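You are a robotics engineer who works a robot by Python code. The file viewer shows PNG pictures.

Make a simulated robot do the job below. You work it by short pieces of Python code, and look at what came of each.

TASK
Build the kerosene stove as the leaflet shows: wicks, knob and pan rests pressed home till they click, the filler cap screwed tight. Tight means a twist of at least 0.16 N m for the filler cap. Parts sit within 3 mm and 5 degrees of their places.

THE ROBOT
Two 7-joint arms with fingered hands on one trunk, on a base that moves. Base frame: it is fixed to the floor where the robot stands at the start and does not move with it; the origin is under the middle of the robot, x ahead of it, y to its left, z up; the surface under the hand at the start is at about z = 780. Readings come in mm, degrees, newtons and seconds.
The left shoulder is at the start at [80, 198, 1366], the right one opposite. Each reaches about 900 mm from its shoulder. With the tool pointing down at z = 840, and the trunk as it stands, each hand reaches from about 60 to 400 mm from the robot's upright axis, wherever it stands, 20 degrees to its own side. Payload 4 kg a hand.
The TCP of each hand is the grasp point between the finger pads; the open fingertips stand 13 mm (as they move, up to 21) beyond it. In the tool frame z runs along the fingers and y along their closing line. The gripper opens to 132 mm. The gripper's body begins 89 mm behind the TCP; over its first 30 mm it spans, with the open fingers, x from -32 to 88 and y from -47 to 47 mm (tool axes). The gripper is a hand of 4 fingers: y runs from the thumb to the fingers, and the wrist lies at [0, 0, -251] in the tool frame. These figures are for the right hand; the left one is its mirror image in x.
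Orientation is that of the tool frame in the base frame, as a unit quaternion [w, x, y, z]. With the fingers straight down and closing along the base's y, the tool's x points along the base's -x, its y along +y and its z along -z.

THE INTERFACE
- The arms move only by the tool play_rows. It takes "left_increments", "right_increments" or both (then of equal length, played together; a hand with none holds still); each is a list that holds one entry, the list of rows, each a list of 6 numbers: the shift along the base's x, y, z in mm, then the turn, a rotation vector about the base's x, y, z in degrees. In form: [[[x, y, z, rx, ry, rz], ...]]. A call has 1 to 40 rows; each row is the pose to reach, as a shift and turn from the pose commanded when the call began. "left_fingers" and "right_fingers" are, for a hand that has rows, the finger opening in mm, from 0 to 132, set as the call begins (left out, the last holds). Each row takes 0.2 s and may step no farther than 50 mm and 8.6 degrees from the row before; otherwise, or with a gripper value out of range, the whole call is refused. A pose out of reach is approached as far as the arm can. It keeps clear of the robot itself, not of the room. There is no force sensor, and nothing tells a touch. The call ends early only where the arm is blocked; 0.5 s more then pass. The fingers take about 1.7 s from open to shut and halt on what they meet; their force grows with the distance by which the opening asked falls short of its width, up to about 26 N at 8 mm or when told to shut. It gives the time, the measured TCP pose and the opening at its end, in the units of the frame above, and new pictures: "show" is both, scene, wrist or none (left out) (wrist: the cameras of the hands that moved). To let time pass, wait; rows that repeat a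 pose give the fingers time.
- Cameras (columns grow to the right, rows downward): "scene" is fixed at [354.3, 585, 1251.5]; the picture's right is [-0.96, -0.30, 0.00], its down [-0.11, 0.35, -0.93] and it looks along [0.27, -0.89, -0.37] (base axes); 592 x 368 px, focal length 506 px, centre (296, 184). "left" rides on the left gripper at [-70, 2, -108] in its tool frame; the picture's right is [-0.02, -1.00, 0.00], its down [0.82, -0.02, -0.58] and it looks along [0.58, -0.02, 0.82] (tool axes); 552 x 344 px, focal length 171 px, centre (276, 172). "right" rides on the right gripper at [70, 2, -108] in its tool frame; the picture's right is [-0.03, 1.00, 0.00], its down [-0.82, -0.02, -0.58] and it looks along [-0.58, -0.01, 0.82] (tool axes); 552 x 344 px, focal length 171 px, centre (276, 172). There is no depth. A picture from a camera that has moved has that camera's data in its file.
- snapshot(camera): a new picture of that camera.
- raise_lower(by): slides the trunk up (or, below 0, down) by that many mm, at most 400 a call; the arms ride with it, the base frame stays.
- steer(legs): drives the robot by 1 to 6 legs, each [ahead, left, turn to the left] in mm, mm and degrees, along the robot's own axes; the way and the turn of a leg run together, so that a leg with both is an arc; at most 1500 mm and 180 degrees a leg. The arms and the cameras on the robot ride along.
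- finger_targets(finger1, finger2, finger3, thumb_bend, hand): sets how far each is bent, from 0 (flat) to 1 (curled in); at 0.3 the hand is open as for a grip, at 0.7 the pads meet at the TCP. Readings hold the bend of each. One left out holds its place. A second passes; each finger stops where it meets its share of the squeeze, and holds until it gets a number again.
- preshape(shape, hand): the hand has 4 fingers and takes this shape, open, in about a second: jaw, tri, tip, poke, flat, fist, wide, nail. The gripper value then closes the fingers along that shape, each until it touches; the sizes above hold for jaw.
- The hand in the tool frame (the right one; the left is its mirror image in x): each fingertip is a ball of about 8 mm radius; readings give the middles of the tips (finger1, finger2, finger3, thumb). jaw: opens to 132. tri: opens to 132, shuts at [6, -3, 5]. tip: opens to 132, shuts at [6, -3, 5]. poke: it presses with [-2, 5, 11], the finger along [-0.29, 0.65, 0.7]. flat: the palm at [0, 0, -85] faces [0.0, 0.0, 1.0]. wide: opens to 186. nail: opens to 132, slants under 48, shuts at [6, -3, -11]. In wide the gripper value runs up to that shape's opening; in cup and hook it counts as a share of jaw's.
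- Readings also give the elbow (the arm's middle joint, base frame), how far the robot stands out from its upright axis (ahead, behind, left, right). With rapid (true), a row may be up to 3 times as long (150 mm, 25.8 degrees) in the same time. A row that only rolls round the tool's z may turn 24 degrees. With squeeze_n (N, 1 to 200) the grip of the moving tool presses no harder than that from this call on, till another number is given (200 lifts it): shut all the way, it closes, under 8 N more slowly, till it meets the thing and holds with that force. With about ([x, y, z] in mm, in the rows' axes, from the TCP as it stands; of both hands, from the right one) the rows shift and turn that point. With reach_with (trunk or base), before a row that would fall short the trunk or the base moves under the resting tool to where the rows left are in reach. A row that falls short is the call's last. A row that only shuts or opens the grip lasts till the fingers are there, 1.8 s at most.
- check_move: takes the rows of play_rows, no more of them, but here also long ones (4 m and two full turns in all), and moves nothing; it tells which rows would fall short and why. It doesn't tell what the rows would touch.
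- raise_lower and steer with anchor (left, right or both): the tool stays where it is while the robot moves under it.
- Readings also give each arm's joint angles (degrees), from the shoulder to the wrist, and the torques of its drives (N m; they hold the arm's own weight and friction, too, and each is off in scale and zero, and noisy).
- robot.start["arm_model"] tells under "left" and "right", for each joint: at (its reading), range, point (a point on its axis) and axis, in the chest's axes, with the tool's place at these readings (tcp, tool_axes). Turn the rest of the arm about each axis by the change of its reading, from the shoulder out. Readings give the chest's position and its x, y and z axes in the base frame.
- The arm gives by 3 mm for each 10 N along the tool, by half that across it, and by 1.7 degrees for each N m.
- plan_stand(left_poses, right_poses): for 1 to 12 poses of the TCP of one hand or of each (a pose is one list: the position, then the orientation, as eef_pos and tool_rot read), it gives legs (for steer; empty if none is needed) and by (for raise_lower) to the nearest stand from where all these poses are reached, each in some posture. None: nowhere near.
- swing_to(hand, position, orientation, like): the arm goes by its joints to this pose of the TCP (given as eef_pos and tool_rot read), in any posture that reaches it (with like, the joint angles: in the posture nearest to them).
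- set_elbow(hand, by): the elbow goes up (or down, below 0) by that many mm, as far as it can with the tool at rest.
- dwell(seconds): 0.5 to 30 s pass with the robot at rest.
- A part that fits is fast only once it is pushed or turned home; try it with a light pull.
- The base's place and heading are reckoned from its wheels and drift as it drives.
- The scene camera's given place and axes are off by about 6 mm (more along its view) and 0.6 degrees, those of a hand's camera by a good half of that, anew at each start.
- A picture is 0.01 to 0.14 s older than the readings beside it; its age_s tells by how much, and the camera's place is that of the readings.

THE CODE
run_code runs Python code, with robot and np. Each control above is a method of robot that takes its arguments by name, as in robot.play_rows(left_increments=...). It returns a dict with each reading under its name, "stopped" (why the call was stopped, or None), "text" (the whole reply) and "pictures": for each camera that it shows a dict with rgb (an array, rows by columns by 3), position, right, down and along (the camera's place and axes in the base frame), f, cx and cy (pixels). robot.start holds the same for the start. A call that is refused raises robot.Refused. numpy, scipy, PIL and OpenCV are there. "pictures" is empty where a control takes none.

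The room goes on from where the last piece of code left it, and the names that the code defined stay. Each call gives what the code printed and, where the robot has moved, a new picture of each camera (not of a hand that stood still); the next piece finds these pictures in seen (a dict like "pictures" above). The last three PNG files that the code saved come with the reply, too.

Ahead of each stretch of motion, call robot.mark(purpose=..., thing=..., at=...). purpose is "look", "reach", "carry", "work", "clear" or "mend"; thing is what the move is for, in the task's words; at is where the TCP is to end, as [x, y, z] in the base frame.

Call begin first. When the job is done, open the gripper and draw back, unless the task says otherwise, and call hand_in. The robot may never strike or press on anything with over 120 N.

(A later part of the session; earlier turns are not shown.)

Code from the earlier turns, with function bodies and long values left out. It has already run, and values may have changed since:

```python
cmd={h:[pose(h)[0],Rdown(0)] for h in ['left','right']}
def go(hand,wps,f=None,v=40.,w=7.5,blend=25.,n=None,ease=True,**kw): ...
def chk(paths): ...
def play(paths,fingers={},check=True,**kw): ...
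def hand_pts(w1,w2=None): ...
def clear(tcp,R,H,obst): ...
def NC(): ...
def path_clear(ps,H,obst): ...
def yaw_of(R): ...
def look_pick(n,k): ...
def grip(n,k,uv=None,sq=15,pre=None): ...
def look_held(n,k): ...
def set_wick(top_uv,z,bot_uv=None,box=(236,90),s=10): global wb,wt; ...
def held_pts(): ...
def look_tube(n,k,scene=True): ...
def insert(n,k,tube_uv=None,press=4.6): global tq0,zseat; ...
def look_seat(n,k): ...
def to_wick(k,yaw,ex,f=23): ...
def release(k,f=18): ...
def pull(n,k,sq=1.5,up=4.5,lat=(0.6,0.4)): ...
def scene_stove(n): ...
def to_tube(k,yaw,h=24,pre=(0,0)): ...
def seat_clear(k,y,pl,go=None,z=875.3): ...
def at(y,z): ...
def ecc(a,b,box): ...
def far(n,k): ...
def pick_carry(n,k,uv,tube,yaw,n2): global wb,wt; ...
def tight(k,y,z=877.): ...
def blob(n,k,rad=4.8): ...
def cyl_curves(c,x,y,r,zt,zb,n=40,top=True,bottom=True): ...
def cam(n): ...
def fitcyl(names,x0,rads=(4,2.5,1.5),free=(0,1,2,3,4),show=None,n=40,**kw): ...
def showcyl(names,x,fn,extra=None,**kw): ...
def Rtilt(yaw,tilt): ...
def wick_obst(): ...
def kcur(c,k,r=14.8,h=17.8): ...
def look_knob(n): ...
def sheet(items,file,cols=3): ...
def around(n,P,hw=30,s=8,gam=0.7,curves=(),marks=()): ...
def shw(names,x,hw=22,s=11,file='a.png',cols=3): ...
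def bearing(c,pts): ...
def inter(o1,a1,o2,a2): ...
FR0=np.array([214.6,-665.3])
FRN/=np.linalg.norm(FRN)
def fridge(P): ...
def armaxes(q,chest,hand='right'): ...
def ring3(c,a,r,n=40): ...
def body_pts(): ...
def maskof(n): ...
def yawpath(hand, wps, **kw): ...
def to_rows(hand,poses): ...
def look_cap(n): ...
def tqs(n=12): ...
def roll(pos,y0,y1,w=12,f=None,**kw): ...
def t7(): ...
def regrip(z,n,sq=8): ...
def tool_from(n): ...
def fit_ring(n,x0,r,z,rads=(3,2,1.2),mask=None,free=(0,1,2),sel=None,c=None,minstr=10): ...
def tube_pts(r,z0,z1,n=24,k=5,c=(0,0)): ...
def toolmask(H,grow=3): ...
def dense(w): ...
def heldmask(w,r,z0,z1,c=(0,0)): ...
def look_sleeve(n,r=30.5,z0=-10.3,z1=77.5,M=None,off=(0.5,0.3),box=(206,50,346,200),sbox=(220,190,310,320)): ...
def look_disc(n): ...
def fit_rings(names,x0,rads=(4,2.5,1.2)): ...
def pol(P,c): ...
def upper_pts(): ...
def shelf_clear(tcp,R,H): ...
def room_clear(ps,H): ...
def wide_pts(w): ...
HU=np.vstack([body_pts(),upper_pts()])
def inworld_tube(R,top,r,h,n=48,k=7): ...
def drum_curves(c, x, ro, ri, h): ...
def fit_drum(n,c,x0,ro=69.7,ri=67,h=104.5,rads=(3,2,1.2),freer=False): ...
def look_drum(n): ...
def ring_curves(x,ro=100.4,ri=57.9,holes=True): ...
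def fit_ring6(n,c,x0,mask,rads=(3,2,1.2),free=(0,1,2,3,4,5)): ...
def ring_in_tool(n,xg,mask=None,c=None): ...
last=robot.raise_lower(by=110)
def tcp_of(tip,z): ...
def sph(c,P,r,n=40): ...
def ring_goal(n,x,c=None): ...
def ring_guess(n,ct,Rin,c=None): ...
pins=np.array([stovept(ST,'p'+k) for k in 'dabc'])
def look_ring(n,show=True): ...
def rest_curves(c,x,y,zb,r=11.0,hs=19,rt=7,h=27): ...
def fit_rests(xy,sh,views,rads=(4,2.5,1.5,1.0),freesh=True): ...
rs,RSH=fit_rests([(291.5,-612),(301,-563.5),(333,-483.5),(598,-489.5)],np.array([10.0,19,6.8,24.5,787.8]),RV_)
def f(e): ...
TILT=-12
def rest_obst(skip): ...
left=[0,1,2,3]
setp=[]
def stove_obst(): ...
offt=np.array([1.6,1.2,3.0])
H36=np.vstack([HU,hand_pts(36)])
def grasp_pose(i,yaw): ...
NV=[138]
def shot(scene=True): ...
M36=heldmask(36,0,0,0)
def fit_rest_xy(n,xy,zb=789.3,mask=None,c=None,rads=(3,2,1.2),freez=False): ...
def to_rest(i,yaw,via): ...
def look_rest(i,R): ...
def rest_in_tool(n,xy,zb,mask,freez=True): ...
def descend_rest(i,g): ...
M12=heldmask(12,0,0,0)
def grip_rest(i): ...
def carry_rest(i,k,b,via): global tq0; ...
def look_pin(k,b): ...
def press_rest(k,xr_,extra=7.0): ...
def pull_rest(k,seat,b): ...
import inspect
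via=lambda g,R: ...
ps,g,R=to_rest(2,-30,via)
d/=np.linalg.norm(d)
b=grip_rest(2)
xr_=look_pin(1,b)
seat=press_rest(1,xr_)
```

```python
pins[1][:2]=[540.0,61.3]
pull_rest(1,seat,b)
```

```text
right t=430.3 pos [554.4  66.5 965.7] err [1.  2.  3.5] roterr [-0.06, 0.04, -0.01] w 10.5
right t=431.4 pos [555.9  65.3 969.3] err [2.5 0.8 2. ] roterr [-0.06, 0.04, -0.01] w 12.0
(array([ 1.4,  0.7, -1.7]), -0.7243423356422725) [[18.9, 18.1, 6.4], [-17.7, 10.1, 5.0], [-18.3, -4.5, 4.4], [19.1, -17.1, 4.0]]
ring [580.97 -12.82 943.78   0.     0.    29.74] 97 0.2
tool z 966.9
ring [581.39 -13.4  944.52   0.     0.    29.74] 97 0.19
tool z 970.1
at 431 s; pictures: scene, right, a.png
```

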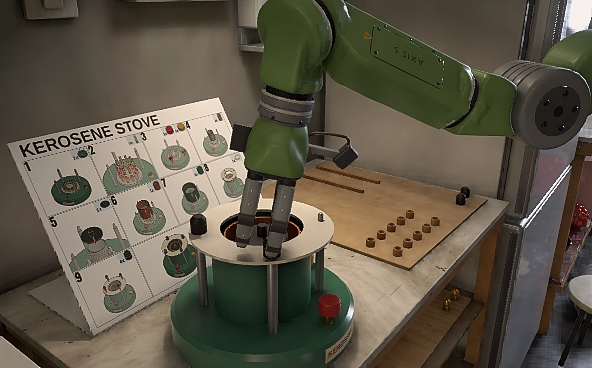

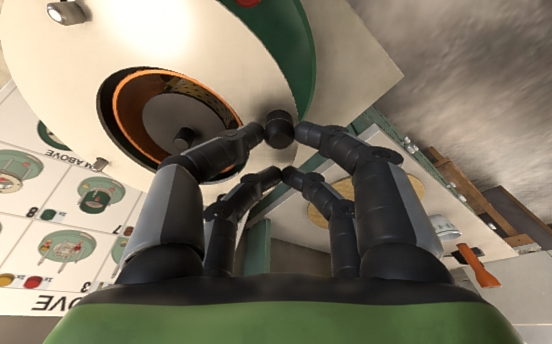

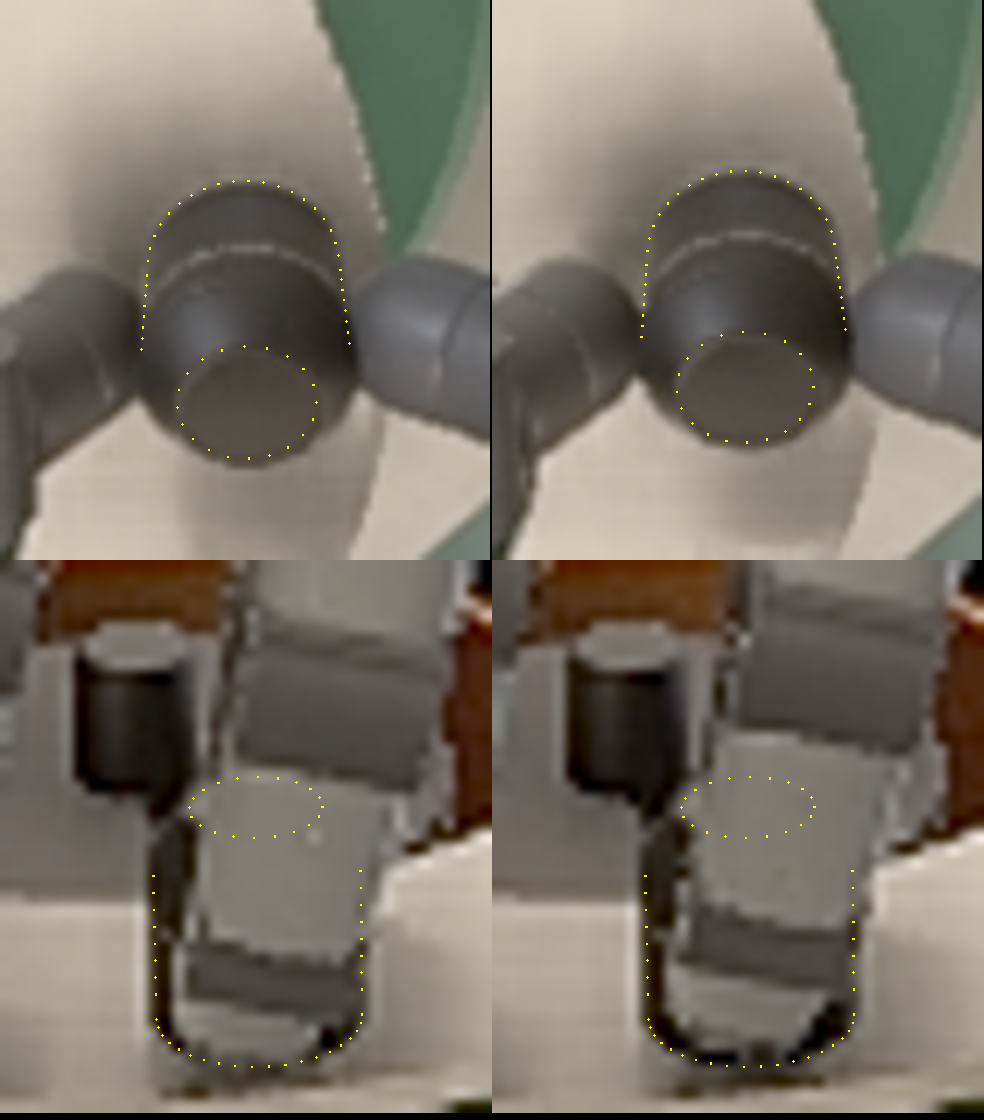

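```python
left.remove(2); setp.append(1)
# refine rest positions from the picture over the tray
for n in ['R146','R147']:
    for i in (0,1):
        try:
            x,cur=fit_rest_xy(n,rs[i],mask=M36); print(n,i,x)
        except Exception as e: print(n,i,e)
print(NV)
for i in (0,1):
  for yaw in (-100,-90,-80,-75,-70,-60,-50,-40,-30,-20,0,20):
    g,R=grasp_pose(i,yaw)
    print(i,yaw,g,round(clear(g+offt,R,H36,rest_obst(i)),1),round(clear(g+offt,R,np.vstack([HU,hand_pts(12)]),rest_obst(i)),1),room_clear([(g+offt,R)],H36))
```

```text
rest [ 292.9 -612.7  789.3] 55 0.42
R146 0 [ 292.9 -612.7  789.3]
rest [ 302.5 -563.7  789.3] 29 0.21
R146 1 [ 302.5 -563.7  789.3]
rest [ 290.8 -610.6  789.3] 55 0.23
R147 0 [ 290.8 -610.6  789.3]
rest [ 300.2 -562.1  789.3] 24 0.08
R147 1 [ 300.2 -562.1  789.3]
[152]
0 -100 [ 288.1 -628.8  808.9] 37.0 32.3 [302.6  21.1 423.9]
0 -90 [ 291.  -629.1  808.9] 32.0 28.4 [308.8  19.2 432.9]
0 -80 [ 293.8 -628.8  808.9] 26.5 24.1 [314.8  19.1 442.8]
0 -75 [ 295.2 -628.5  808.9] 23.7 21.9 [317.7  18.9 441.7]
0 -70 [ 296.6 -628.1  808.9] 20.8 19.7 [320.5  17.  440.9]
0 -60 [ 299.2 -626.9  808.9] 14.9 15.2 [325.8  14.3 440.6]
0 -50 [ 301.5 -625.3  808.9] 9.2 11.1 [330.4  13.2 441.8]
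0 -40 [ 303.5 -623.2  808.9] 4.2 7.8 [334.4  13.7 440. ]
0 -30 [ 305.2 -620.9  808.9] 0.2 5.7 [337.5  15.7 437.7]
0 -20 [ 306.4 -618.3  808.9] -1.7 5.0 [339.8  19.1 437.1]
0 0 [ 307.4 -612.7  808.9] 1.5 7.9 [341.5  10.8 439.3]
0 20 [ 306.4 -607.1  808.9] -2.1 5.3 [339.3  -3.6 444.9]
1 -100 [ 297.9 -579.7  808.9] 10.6 1.4 [302.5  70.7 390.2]
1 -90 [ 300.7 -580.   808.9] 3.0 -3.8 [308.6  68.8 400.3]
1 -80 [ 303.6 -579.7  808.9] -4.4 -6.3 [314.4  68.6 404.2]
1 -75 [ 305.  -579.4  808.9] -7.8 -6.5 [317.1  68.4 403.3]
1 -70 [ 306.3 -579.   808.9] -8.0 -5.7 [319.7  66.6 402.9]
1 -60 [ 308.9 -577.8  808.9] -8.0 -2.6 [324.5  63.9 403.2]
1 -50 [ 311.3 -576.1  808.9] -6.7 1.8 [328.6  62.8 404.7]
1 -40 [ 313.3 -574.1  808.9] -0.5 6.6 [331.9  63.2 401.3]
1 -30 [ 314.9 -571.8  808.9] 4.8 10.3 [334.3  65.2 399.6]
1 -20 [ 316.1 -569.2  808.9] 0.7 7.2 [335.9  68.7 399.7]
1 0 [ 317.1 -563.6  808.9] -1.4 5.0 [336.   60.4 402.1]
1 20 [ 316.1 -558.   808.9] 5.3 8.6 [332.3  45.9 407.7]
at 431 s; pictures: none, as the robot has not moved
```

```python
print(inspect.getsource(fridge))
print(H36.min(0),H36.max(0),len(H36))
g,R=grasp_pose(0,-75)
W=H36[:,:3]@R.T+g+offt; f_=fridge(W)-H36[:,3]; k=np.argsort(f_)[:5]; print(H36[k],f_[k])
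for P in [(80,-198,1360),(40,-560,1180),(0,-600,1180),(100,-600,1180),(292,-611,800)]: print(P,fridge(np.array([P],float)))
print([k for k in last.keys()])
print(last['right_elbow'] if 'right_elbow' in last else None, last['right_joint angles'] if 'right_joint angles' in last else None)
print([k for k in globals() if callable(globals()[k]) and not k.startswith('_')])
```

```text
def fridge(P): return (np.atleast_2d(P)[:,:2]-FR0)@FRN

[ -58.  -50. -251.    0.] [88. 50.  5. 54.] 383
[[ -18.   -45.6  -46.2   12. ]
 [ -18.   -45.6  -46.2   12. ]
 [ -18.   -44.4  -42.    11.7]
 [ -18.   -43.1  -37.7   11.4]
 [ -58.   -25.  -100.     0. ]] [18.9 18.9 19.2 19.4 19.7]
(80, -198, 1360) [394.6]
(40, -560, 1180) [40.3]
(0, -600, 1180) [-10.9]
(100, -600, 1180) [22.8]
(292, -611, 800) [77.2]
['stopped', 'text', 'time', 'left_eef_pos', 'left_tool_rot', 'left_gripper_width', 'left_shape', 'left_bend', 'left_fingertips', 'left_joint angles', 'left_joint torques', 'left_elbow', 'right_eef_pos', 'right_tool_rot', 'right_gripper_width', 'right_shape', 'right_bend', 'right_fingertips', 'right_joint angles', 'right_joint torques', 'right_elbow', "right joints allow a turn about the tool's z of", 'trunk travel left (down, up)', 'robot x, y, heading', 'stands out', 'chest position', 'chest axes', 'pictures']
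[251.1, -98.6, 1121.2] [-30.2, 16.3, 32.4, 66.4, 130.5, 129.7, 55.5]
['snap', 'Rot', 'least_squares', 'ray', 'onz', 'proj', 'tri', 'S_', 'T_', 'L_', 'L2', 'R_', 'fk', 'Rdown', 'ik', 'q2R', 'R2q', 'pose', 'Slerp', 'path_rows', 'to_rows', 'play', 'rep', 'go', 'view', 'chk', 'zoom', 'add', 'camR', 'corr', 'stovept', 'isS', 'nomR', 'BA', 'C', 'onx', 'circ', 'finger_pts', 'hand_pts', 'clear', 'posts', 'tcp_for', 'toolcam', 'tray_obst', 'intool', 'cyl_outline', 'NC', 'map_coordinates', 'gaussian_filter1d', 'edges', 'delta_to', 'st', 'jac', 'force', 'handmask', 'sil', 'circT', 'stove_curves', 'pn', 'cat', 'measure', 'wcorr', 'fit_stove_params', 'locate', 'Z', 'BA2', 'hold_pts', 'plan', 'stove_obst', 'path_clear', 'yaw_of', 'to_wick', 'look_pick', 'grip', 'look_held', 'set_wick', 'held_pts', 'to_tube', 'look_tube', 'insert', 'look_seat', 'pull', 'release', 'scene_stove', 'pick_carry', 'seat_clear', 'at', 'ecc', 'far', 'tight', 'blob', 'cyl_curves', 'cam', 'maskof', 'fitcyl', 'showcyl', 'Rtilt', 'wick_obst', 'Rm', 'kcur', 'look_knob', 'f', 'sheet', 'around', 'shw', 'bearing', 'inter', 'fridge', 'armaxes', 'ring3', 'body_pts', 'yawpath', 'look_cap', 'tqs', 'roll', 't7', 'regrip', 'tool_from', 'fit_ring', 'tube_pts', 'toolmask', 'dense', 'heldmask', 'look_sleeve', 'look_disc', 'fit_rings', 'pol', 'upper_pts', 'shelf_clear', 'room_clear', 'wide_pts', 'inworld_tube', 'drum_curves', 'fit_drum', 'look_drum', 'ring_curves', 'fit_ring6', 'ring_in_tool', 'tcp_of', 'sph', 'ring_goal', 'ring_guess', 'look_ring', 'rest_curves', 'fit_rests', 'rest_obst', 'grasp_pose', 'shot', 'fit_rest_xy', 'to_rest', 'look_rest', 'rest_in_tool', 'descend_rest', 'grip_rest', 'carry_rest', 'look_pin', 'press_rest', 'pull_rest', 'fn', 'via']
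at 431 s; pictures: none, as the robot has not moved
```

```python
print(last['chest position'],last['chest axes'])
print(FR0,FRN)
sh=np.array([80,-198,1360.]); el=np.array(last['right_elbow']); p_,R_=cmd['right']; wr=p_+offt+R_@[0,0,-251]
L1=np.linalg.norm(el-sh); L2_=np.linalg.norm(wr-el); print(L1,L2_)
def elbows(p,R):
    w=p+R@[0,0,-251]; d=np.linalg.norm(w-sh); u=(w-sh)/d; a=(L1**2-L2_**2+d*d)/(2*d); h=np.sqrt(L1**2-a*a)
    e1=np.array([0,0,-1.])+u*u[2]; e1/=np.linalg.norm(e1); e2=np.cross(u,e1)
    return [(t,np.round(sh+a*u+h*(np.cos(np.radians(t))*e1+np.sin(np.radians(t))*e2))) for t in range(-120,121,30)]
for t,e in elbows(g+offt,R): print(t,e,fridge(e))
print('now'); 
for t,e in elbows(p_+offt,R_): print(t,e)
```

```text
[3.0, 2.2, 1364.7] [[1.0, 0.0001, -0.0021], [-0.0001, 1.0, -0.0016], [0.0021, 0.0016, 1.0]]
[ 214.6 -665.3] [0.3 0.9]
310.13063376583744 309.29291786668
-120 [  79. -496. 1275.] [113.7]
-90 [  38. -465. 1208.] [129.]
-60 [  35. -413. 1141.] [177.]
-30 [  71. -355. 1092.] [243.7]
0 [ 137. -305. 1075.] [313.]
30 [ 215. -277. 1092.] [365.7]
60 [ 285. -279. 1141.] [387.4]
90 [ 326. -310. 1208.] [372.1]
120 [ 329. -362. 1275.] [324.1]
now
-120 [ 390. -191. 1371.]
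-90 [ 381. -223. 1288.]
-60 [ 348. -216. 1204.]
-30 [ 300. -170. 1144.]
0 [ 251.  -98. 1121.]
30 [ 213.  -20. 1144.]
60 [ 196.   44. 1204.]
90 [ 205.   76. 1288.]
120 [ 238.   69. 1371.]
at 431 s; pictures: none, as the robot has not moved
```

```python
rs[0]=[292.0,-611.6]; rs[1]=[301.5,-562.8]
via=lambda g,R:[(np.array([510,-130,1012.]),Rtilt(-8,TILT)),(np.array([375,-470,945.]),Rtilt(-58,TILT))]
ps,g,R=to_rest(0,-75,via)
t=chk({'right':ps}); print(t); assert 'short' not in t
robot.mark(purpose='clear',thing='pan rest',at=list(cmd['right'][0]+[0,0,42]))
go('right',[(cmd['right'][0],None)],f=36,n=1,squeeze_n=15)
print(last['right_fingertips'])
ps,g,R=to_rest(0,-75,via)
play({'right':ps},{'right':36})
print(last['right_elbow'],last['right_joint angles'])
g=look_rest(0,R)
```

```text
22 clear 19.1 [263.1  18.6 251.5]
every row is in reach
right fingertips at the last pose, as now bent (base frame): [[309.0, -607.0, 834.0], [310.0, -643.0, 842.0], [297.0, -646.0, 842.0], [275.0, -615.0, 835.0]]
right t=432.8 pos [555.   64.6 970. ] err [1.6 0.1 2.8] roterr [-0.06, 0.04, -0.01] w 35.9
[[17.7, 25.9, 4.8], [-18.3, 25.7, 5.4], [-18.4, -25.7, 5.1], [18.8, -25.2, 5.1]]
22 clear 19.1 [263.1  18.6 251.5]
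right t=438.2 pos [ 294.5 -626.2  844.5] err [-0.1  2.4  3.6] roterr [0.06, -0.04, 0.11] w 35.6
[140.1, -305.3, 1061.7] [62.1, 4.7, 21.9, 75.1, 142.3, 109.4, 67.3]
rest [ 294.  -612.5  789.3] 50 0.31
off [2.1 3.6 3.7] grasp [ 296.1 -632.   808.9]
at 438 s; pictures: scene, right, a.png
```

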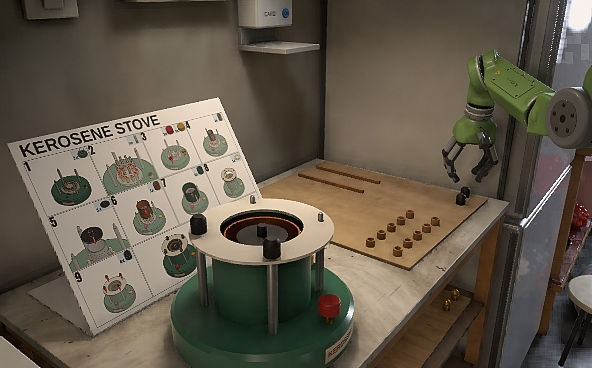

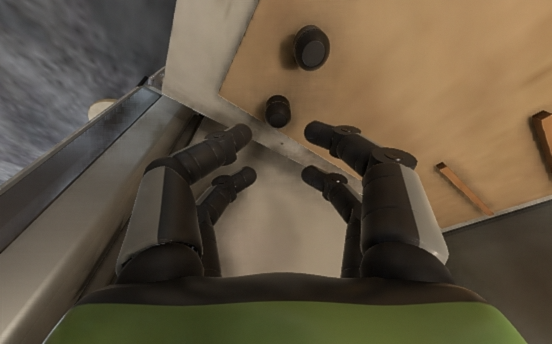

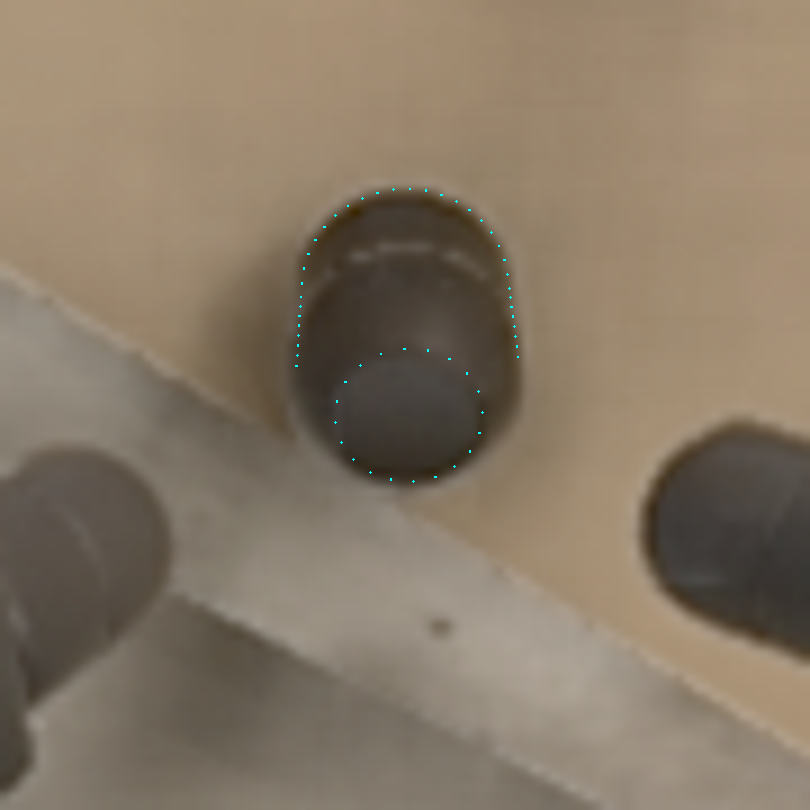

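```python
d=R[:,0].copy(); d[2]=0; d/=np.linalg.norm(d)
rs[0]=[293.5,-612.2]
m,m2=descend_rest(0,g+0.8*d)
```

```text
right t=439.4 pos [ 296.3 -629.5  811.8] err [0.4 1.7 2.9] roterr [0.06, -0.04, 0.11] w 35.6
rest [ 291.9 -611.8  789.3] 49 0.38
rest [ 291.6 -610.7  791.5] 50 0.2
pinch point on axis in tool [19.  -0.4  4.9] [19.6 -0.4  2.5]
at 439 s; pictures: scene, right, a.png
```

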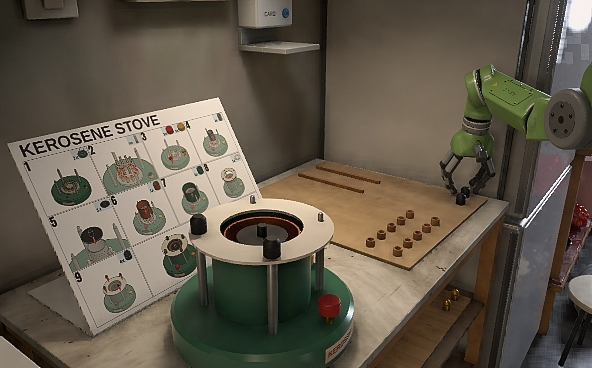

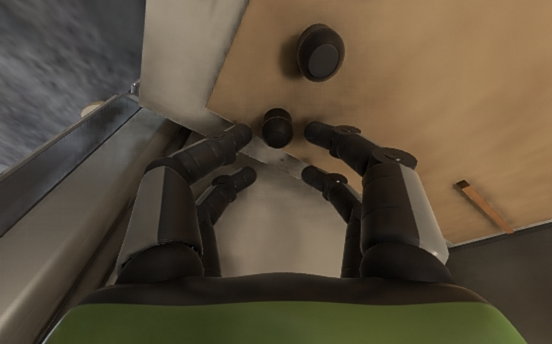

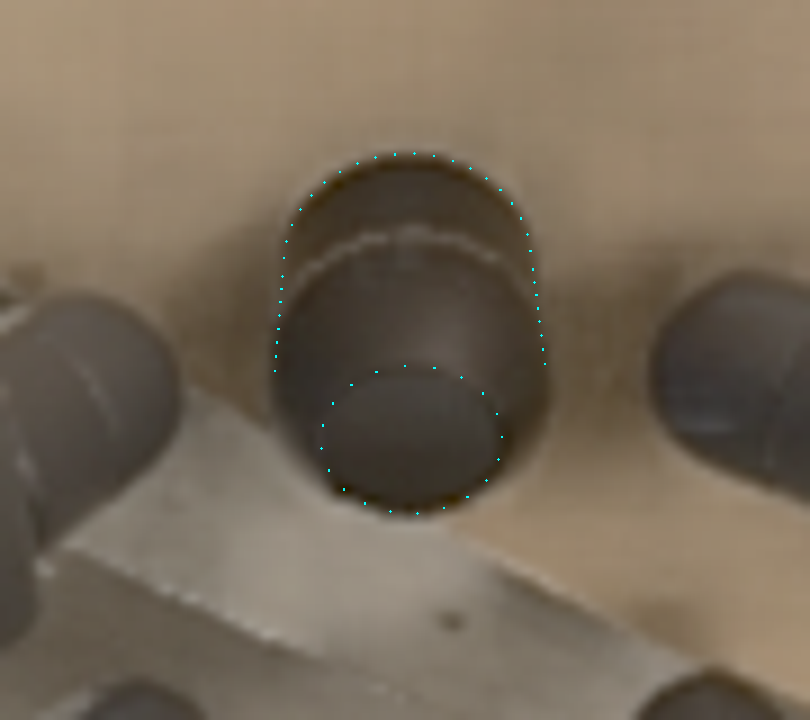

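```python
def grip_rest2(i,shift):
    g=cmd['right'][0]+shift
    play({'right':[(g,cmd['right'][1])]*6},{'right':0},squeeze_n=15)
    ft=np.array(last['right_fingertips'])
    if ft[0,1]-ft[3,1]>33.8: go('right',[(g,None)],n=2); ft=np.array(last['right_fingertips'])
    print(ft.tolist()); assert 24<ft[0,1]-ft[3,1]<35
    n=shot(False); b,m,im,x=rest_in_tool(n,rs[i],789.3,M12,False); print('bottom in tool',b,'pinch',m); im.save('c.png'); return b
rs[0]=[291.9,-611.8]
b=grip_rest2(0,1.0*d)
```

```text
right t=441.2 pos [ 296.6 -629.   811.7] err [0.9 1.2 2.8] roterr [0.06, -0.04, 0.11] w 10.7
[[18.2, 16.7, 5.2], [-17.6, 6.3, 4.2], [-17.6, -3.1, 3.6], [18.6, -16.4, 5.0]]
rest [ 293.1 -610.9  789.3] 22 0.12
bottom in tool [21.4  0.8 17.7] pinch [18.5  0.9  4.1]
at 441 s; pictures: scene, right, c.png
```

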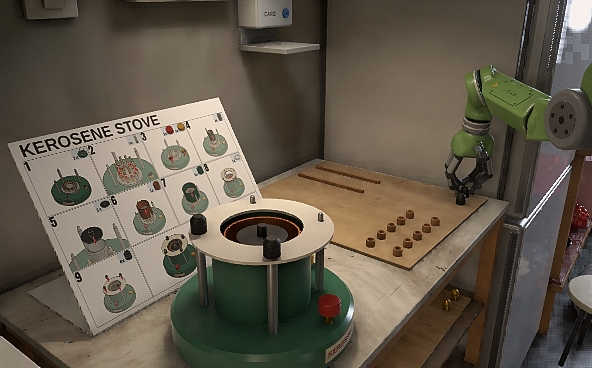

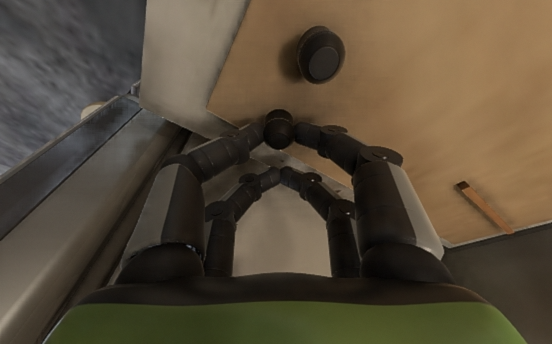

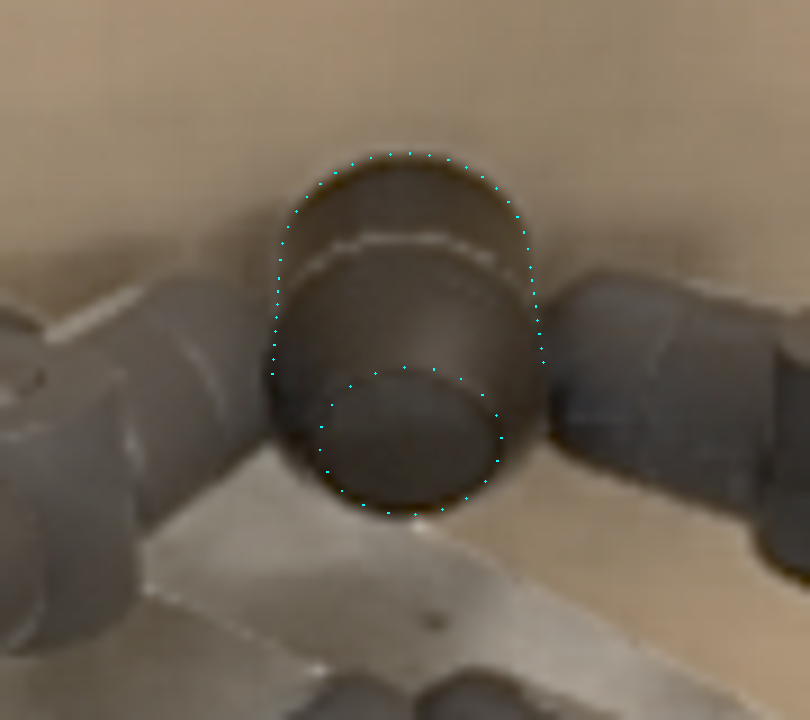

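```python
carry_rest(0,2,b,lambda hv,R_:[(np.array([372,-480,925.]),Rtilt(-52,TILT)),(np.array([490,-170,1005.]),Rtilt(5,TILT))])
xr_=look_pin(2,b)
```

```text
20 clear 17.0 [268.5  18.2 254.8]
right t=446.5 pos [525.5 -48.3 984.1] err [2.4 2.4 3.8] roterr [-0.01, -0.18, -0.13] w 10.9
ring [581.74 -11.66 943.54   0.     0.    29.74] 63 0.26
rest [509.7 -51.7 961.5] 21 0.11
tool-cmd [2.3 3.1 3. ] rest bottom [508.8 -51.8 961.5] refit [509.7 -51.7 961.5] pin [508.  -53.8 956. ] F (array([0., 0., 0.]), -0.0) [18.2, 16.7, 5.2] [18.6, -14.9, 5.4]
at 446 s; pictures: scene, right, a.png
```

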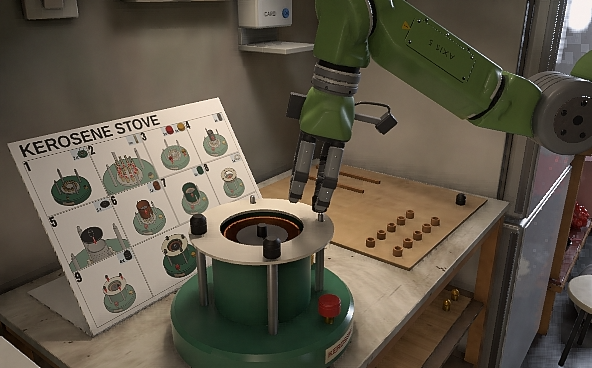

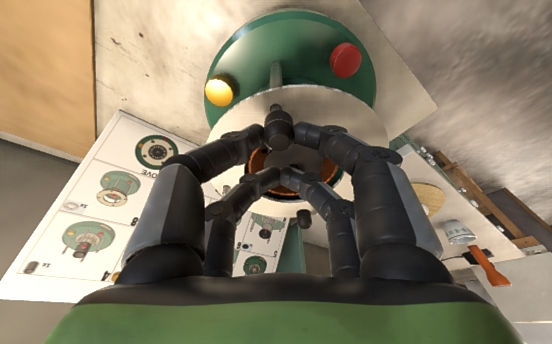

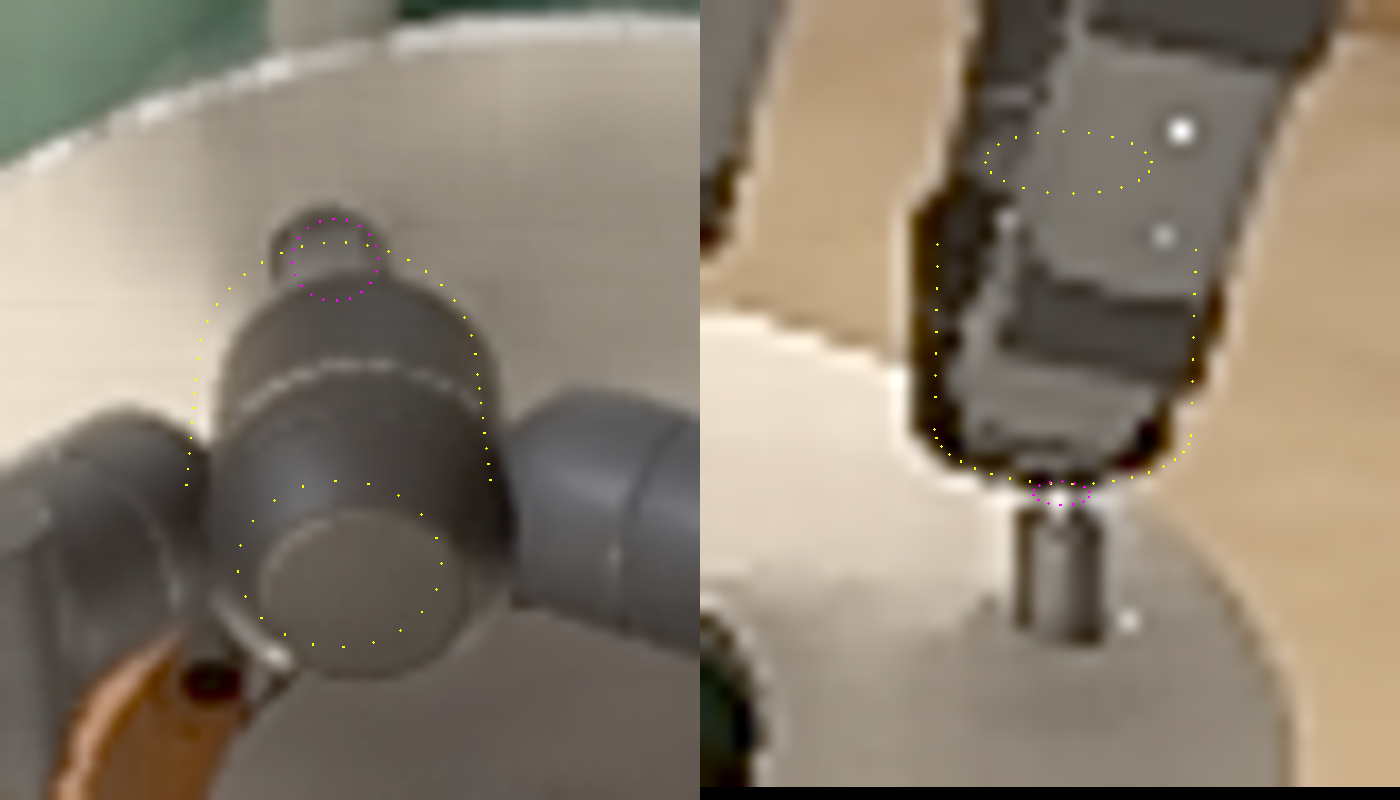

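```python
pins[2][:2]=[507.9,-54.4]
seat=press_rest(2,xr_)
xr2=look_pin(2,b)
```

```text
right t=448.0 pos [523.  -50.1 969.9] err [1.3 2.7 3.5] roterr [-0.13, -0.2, -0.14] w 10.9
on the pin (array([1.9, 1.6, 1. ]), 2.7102756961353687)
right t=449.3 pos [524.2 -50.1 965.4] err [2.5 2.7 9.5] roterr [-0.01, -0.18, -0.13] w 11.4
pressed (array([ 1. ,  1.7, 10.7]), 12.141833541663887)
ring [580.11 -13.73 944.15   0.     0.    29.74] 68 0.3
rest [509.7 -52.9 942.5] 19 0.14
tool-cmd [3.1 3.5 8.6] rest bottom [508.2 -53.6 942.5] refit [509.7 -52.9 942.5] pin [507.9 -54.4 956. ] F (array([ 1. ,  1.7, 10.7]), 12.141833541663887) [18.4, 17.7, 4.2] [16.8, -15.0, 3.4]
at 449 s; pictures: scene, right, a.png
```

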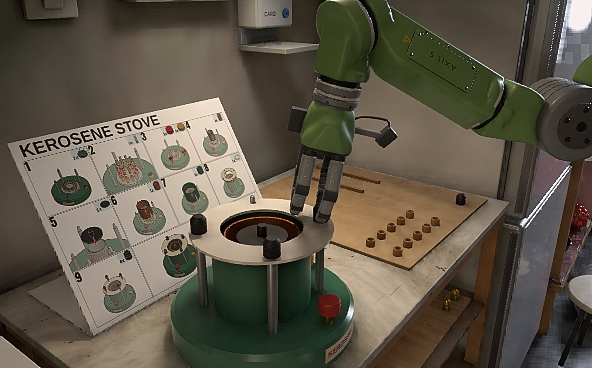

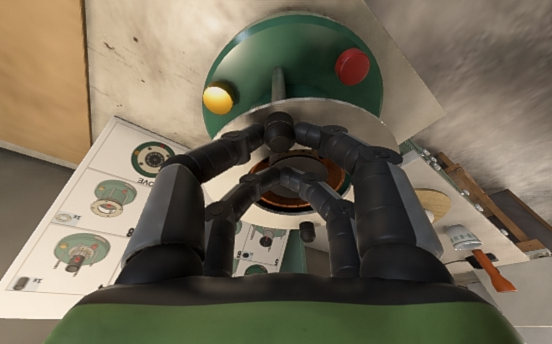

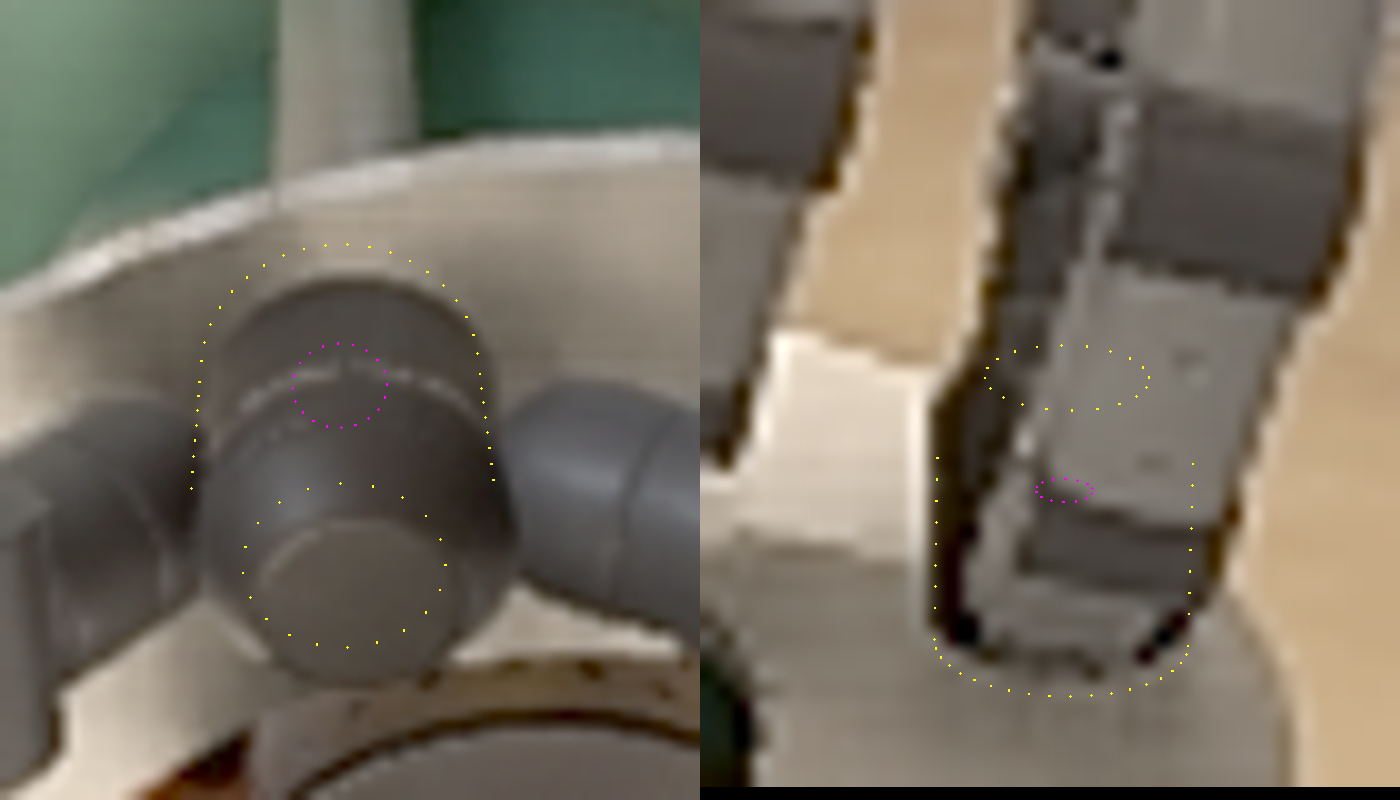

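```python
pins[2][:2]=[508.2,-53.7]
pull_rest(2,seat,b)
```

```text
right t=450.4 pos [523.2 -51.7 964.1] err [1.5 1.1 2. ] roterr [-0.03, -0.07, -0.13] w 11.0
right t=451.7 pos [523.1 -51.5 968.9] err [1.4 1.3 1.8] roterr [-0.13, -0.2, -0.14] w 10.1
(array([-1.8,  1.2,  0.7]), -0.23803544908074523) [[17.8, 19.4, 5.2], [-18.1, 8.2, 5.2], [-18.1, -4.8, 5.1], [18.2, -15.9, 4.1]]
ring [580.93 -14.41 945.17   0.     0.    29.74] 66 0.33
tool z 964.1
ring [581.01 -13.03 944.65   0.     0.    29.74] 68 0.31
tool z 969.5
at 452 s; pictures: scene, right, a.png
```

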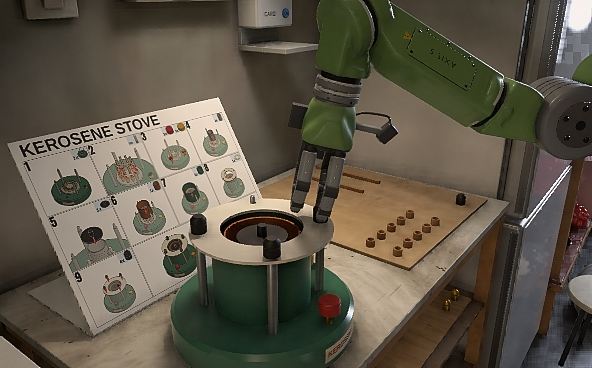

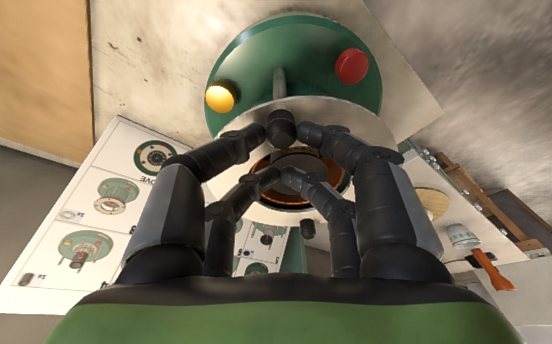

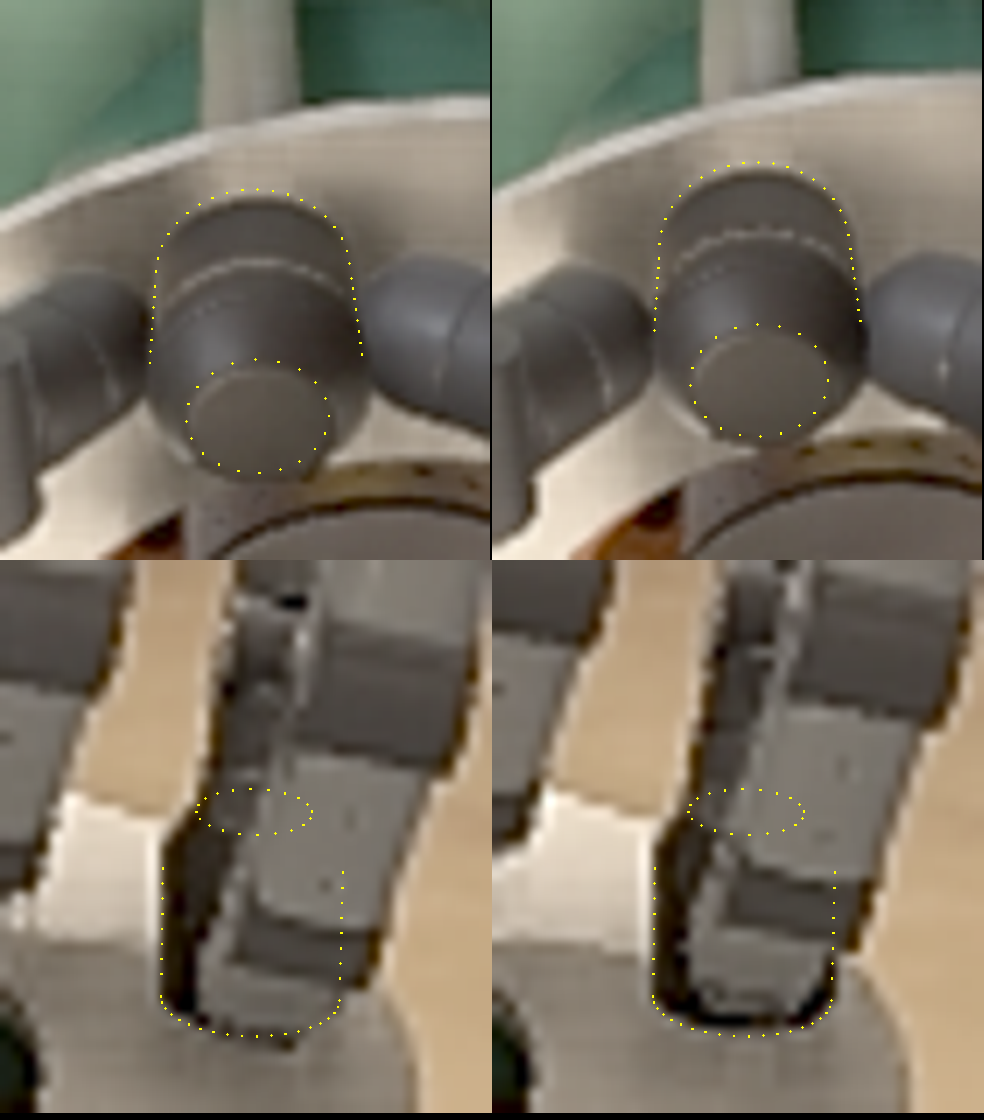

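```python
left.remove(0); setp.append(2)
via=lambda g,R:[(np.array([470,-190,1005.]),Rtilt(3,TILT)),(np.array([360,-470,930.]),R)]
ps,g,R=to_rest(1,-25,via)
print(round(clear(g+offt,R,H36,rest_obst(1)),1))
t=chk({'right':ps}); print(t); assert 'short' not in t
robot.mark(purpose='clear',thing='pan rest',at=list(cmd['right'][0]+[0,0,42]))
go('right',[(cmd['right'][0],None)],f=36,n=1,squeeze_n=15)
print(last['right_fingertips'])
ps,g,R=to_rest(1,-25,via)
play({'right':ps},{'right':36})
g=look_rest(1,R)
```

```text
18 clear 19.1 [280.5  66.1 251.3]
86.4
every row is in reach
right fingertips at the last pose, as now bent (base frame): [[309.0, -545.0, 834.0], [337.0, -570.0, 842.0], [331.0, -582.0, 842.0], [294.0, -577.0, 835.0]]
right t=453.0 pos [523.1 -51.9 969.4] err [1.4 0.9 2.3] roterr [-0.13, -0.2, -0.14] w 36.5
[[18.3, 26.7, 5.1], [-18.3, 26.0, 5.6], [-17.9, -25.8, 4.0], [18.9, -27.0, 5.3]]
18 clear 19.1 [280.5  66.1 251.3]
right t=457.5 pos [ 317.3 -572.8  842.7] err [ 2.6 -1.9  1.8] roterr [-0.0, -0.23, 0.26] w 36.5
rest [ 302.3 -564.1  789.3] 50 0.3
off [ 1.8 -2.2  4. ] grasp [ 315.3 -568.9  808.9]
at 458 s; pictures: scene, right, a.png
```

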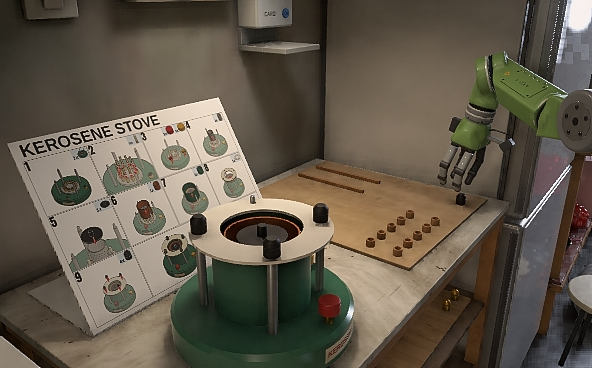

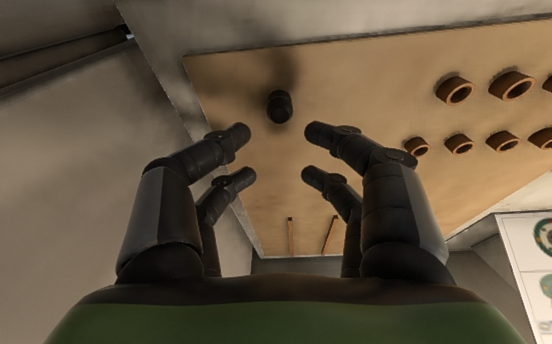

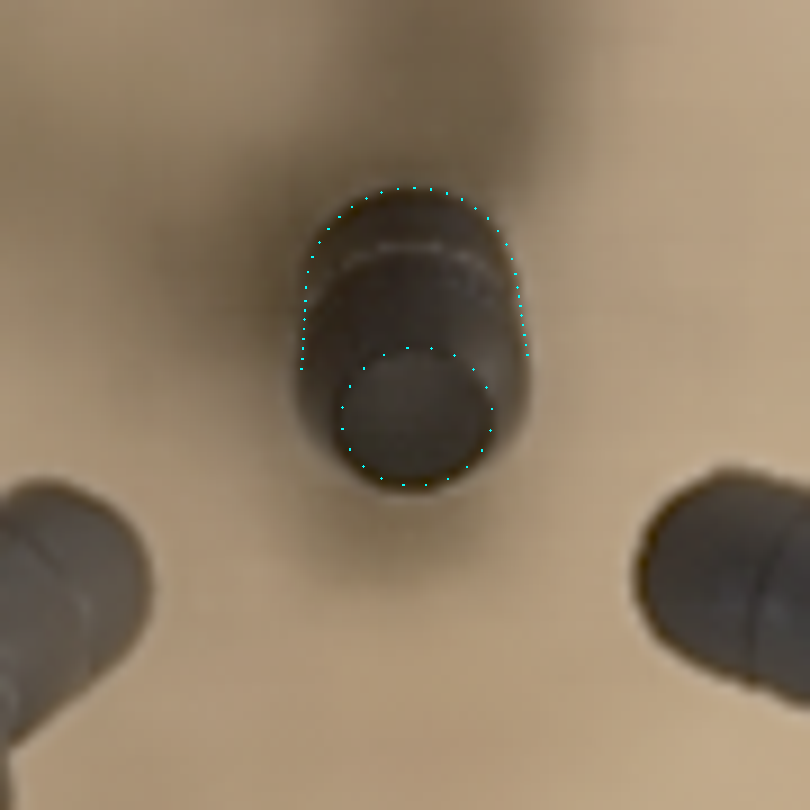

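```python
d=R[:,0].copy(); d[2]=0; d/=np.linalg.norm(d)
rs[1]=[302.0,-563.6]
m,m2=descend_rest(1,g+1.5*d)
```

```text
right t=458.6 pos [ 315.8 -566.8  810.6] err [1.8 1.4 1.7] roterr [0.11, -0.25, 0.28] w 36.5
rest [ 301.6 -562.6  789.3] 44 0.25
rest [ 300.5 -562.   791.5] 43 0.2
pinch point on axis in tool [15.2 -3.1  6. ] [15.9 -3.   3.6]
at 459 s; pictures: scene, right, a.png
```

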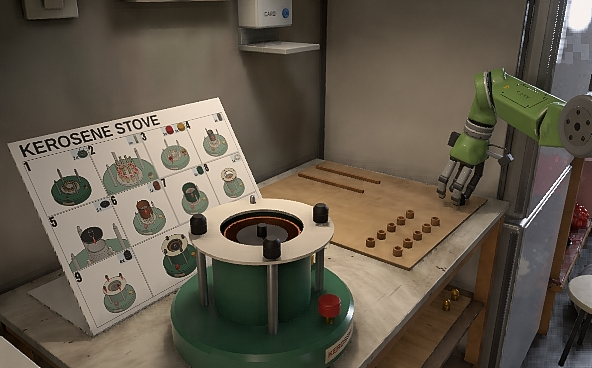

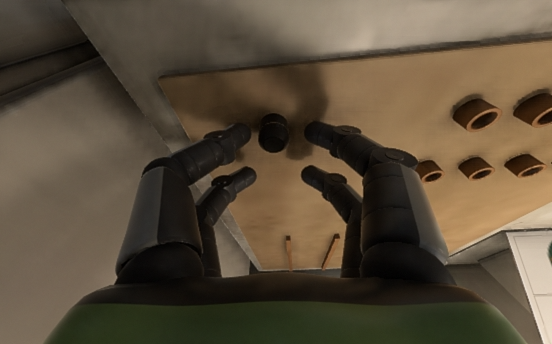

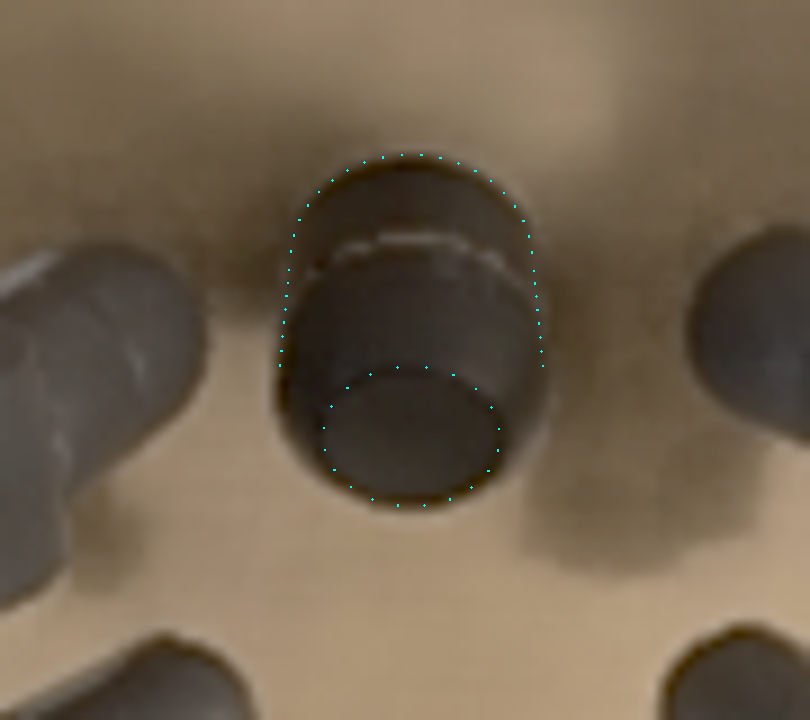

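```python
sh_=-2.8*d-3.0*R[:,1]
go('right',[(cmd['right'][0]+sh_,None)],n=1)
rs[1]=[301.6,-562.6]
n=shot(False); b_,m,im,x=rest_in_tool(n,rs[1],789.3,M36,False); print(m)
corr_=(m[0]-18.2)*d+(m[1]-0)*R[:,1]
assert np.linalg.norm(corr_)<2.2
b=grip_rest2(1,corr_*0.8)
```

```text
right t=459.2 pos [ 317.3 -571.4  811.7] err [2.1 0.7 2.8] roterr [-0.0, -0.23, 0.26] w 36.5
rest [ 301.7 -564.6  789.3] 42 0.37
[18.1  0.3  5.6]
right t=461.2 pos [ 316.6 -570.9  810.7] err [1.2 1.1 1.8] roterr [0.11, -0.25, 0.28] w 11.5
[[18.1, 16.3, 3.9], [-18.0, 4.6, 4.3], [-18.0, -5.9, 4.5], [18.4, -16.1, 4.6]]
rest [ 300.6 -564.1  789.3] 18 0.18
bottom in tool [20.7 -0.1 18.6] pinch [17.7 -0.1  5. ]
at 461 s; pictures: scene, right, c.png
```

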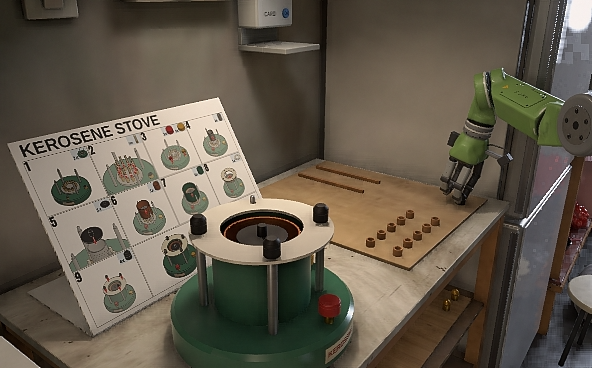

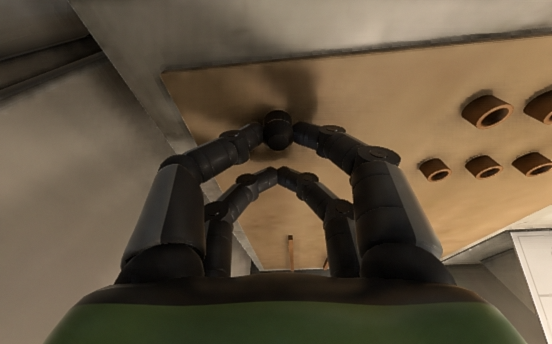

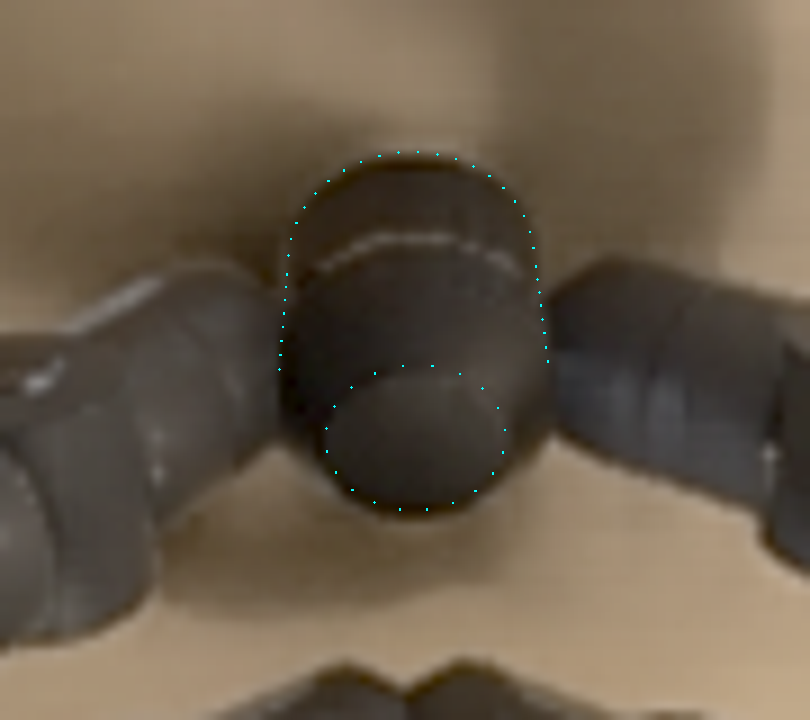

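```python
carry_rest(1,3,b,lambda hv,R_:[(np.array([410,-440,930.]),None),(np.array([590,-165,1008.]),Rtilt(12,TILT))])
xr_=look_pin(3,b)
```

```text
19 clear 17.0 [222.9  68.9 152.7]
right t=466.2 pos [637.7 -80.1 984.1] err [0.6 2.  3. ] roterr [0.2, -0.04, -0.1] w 11.5
ring [581.56 -11.24 944.92   0.     0.    29.74] 70 0.11
rest [622.8 -85.3 962.3] 18 0.39
tool-cmd [0.8 0.9 3.8] rest bottom [622.4 -86.  962.3] refit [622.8 -85.3 962.3] pin [623.1 -85.8 956. ] F (array([0., 0., 0.]), -0.0) [18.1, 16.3, 3.9] [18.4, -16.1, 4.6]
at 466 s; pictures: scene, right, a.png
```

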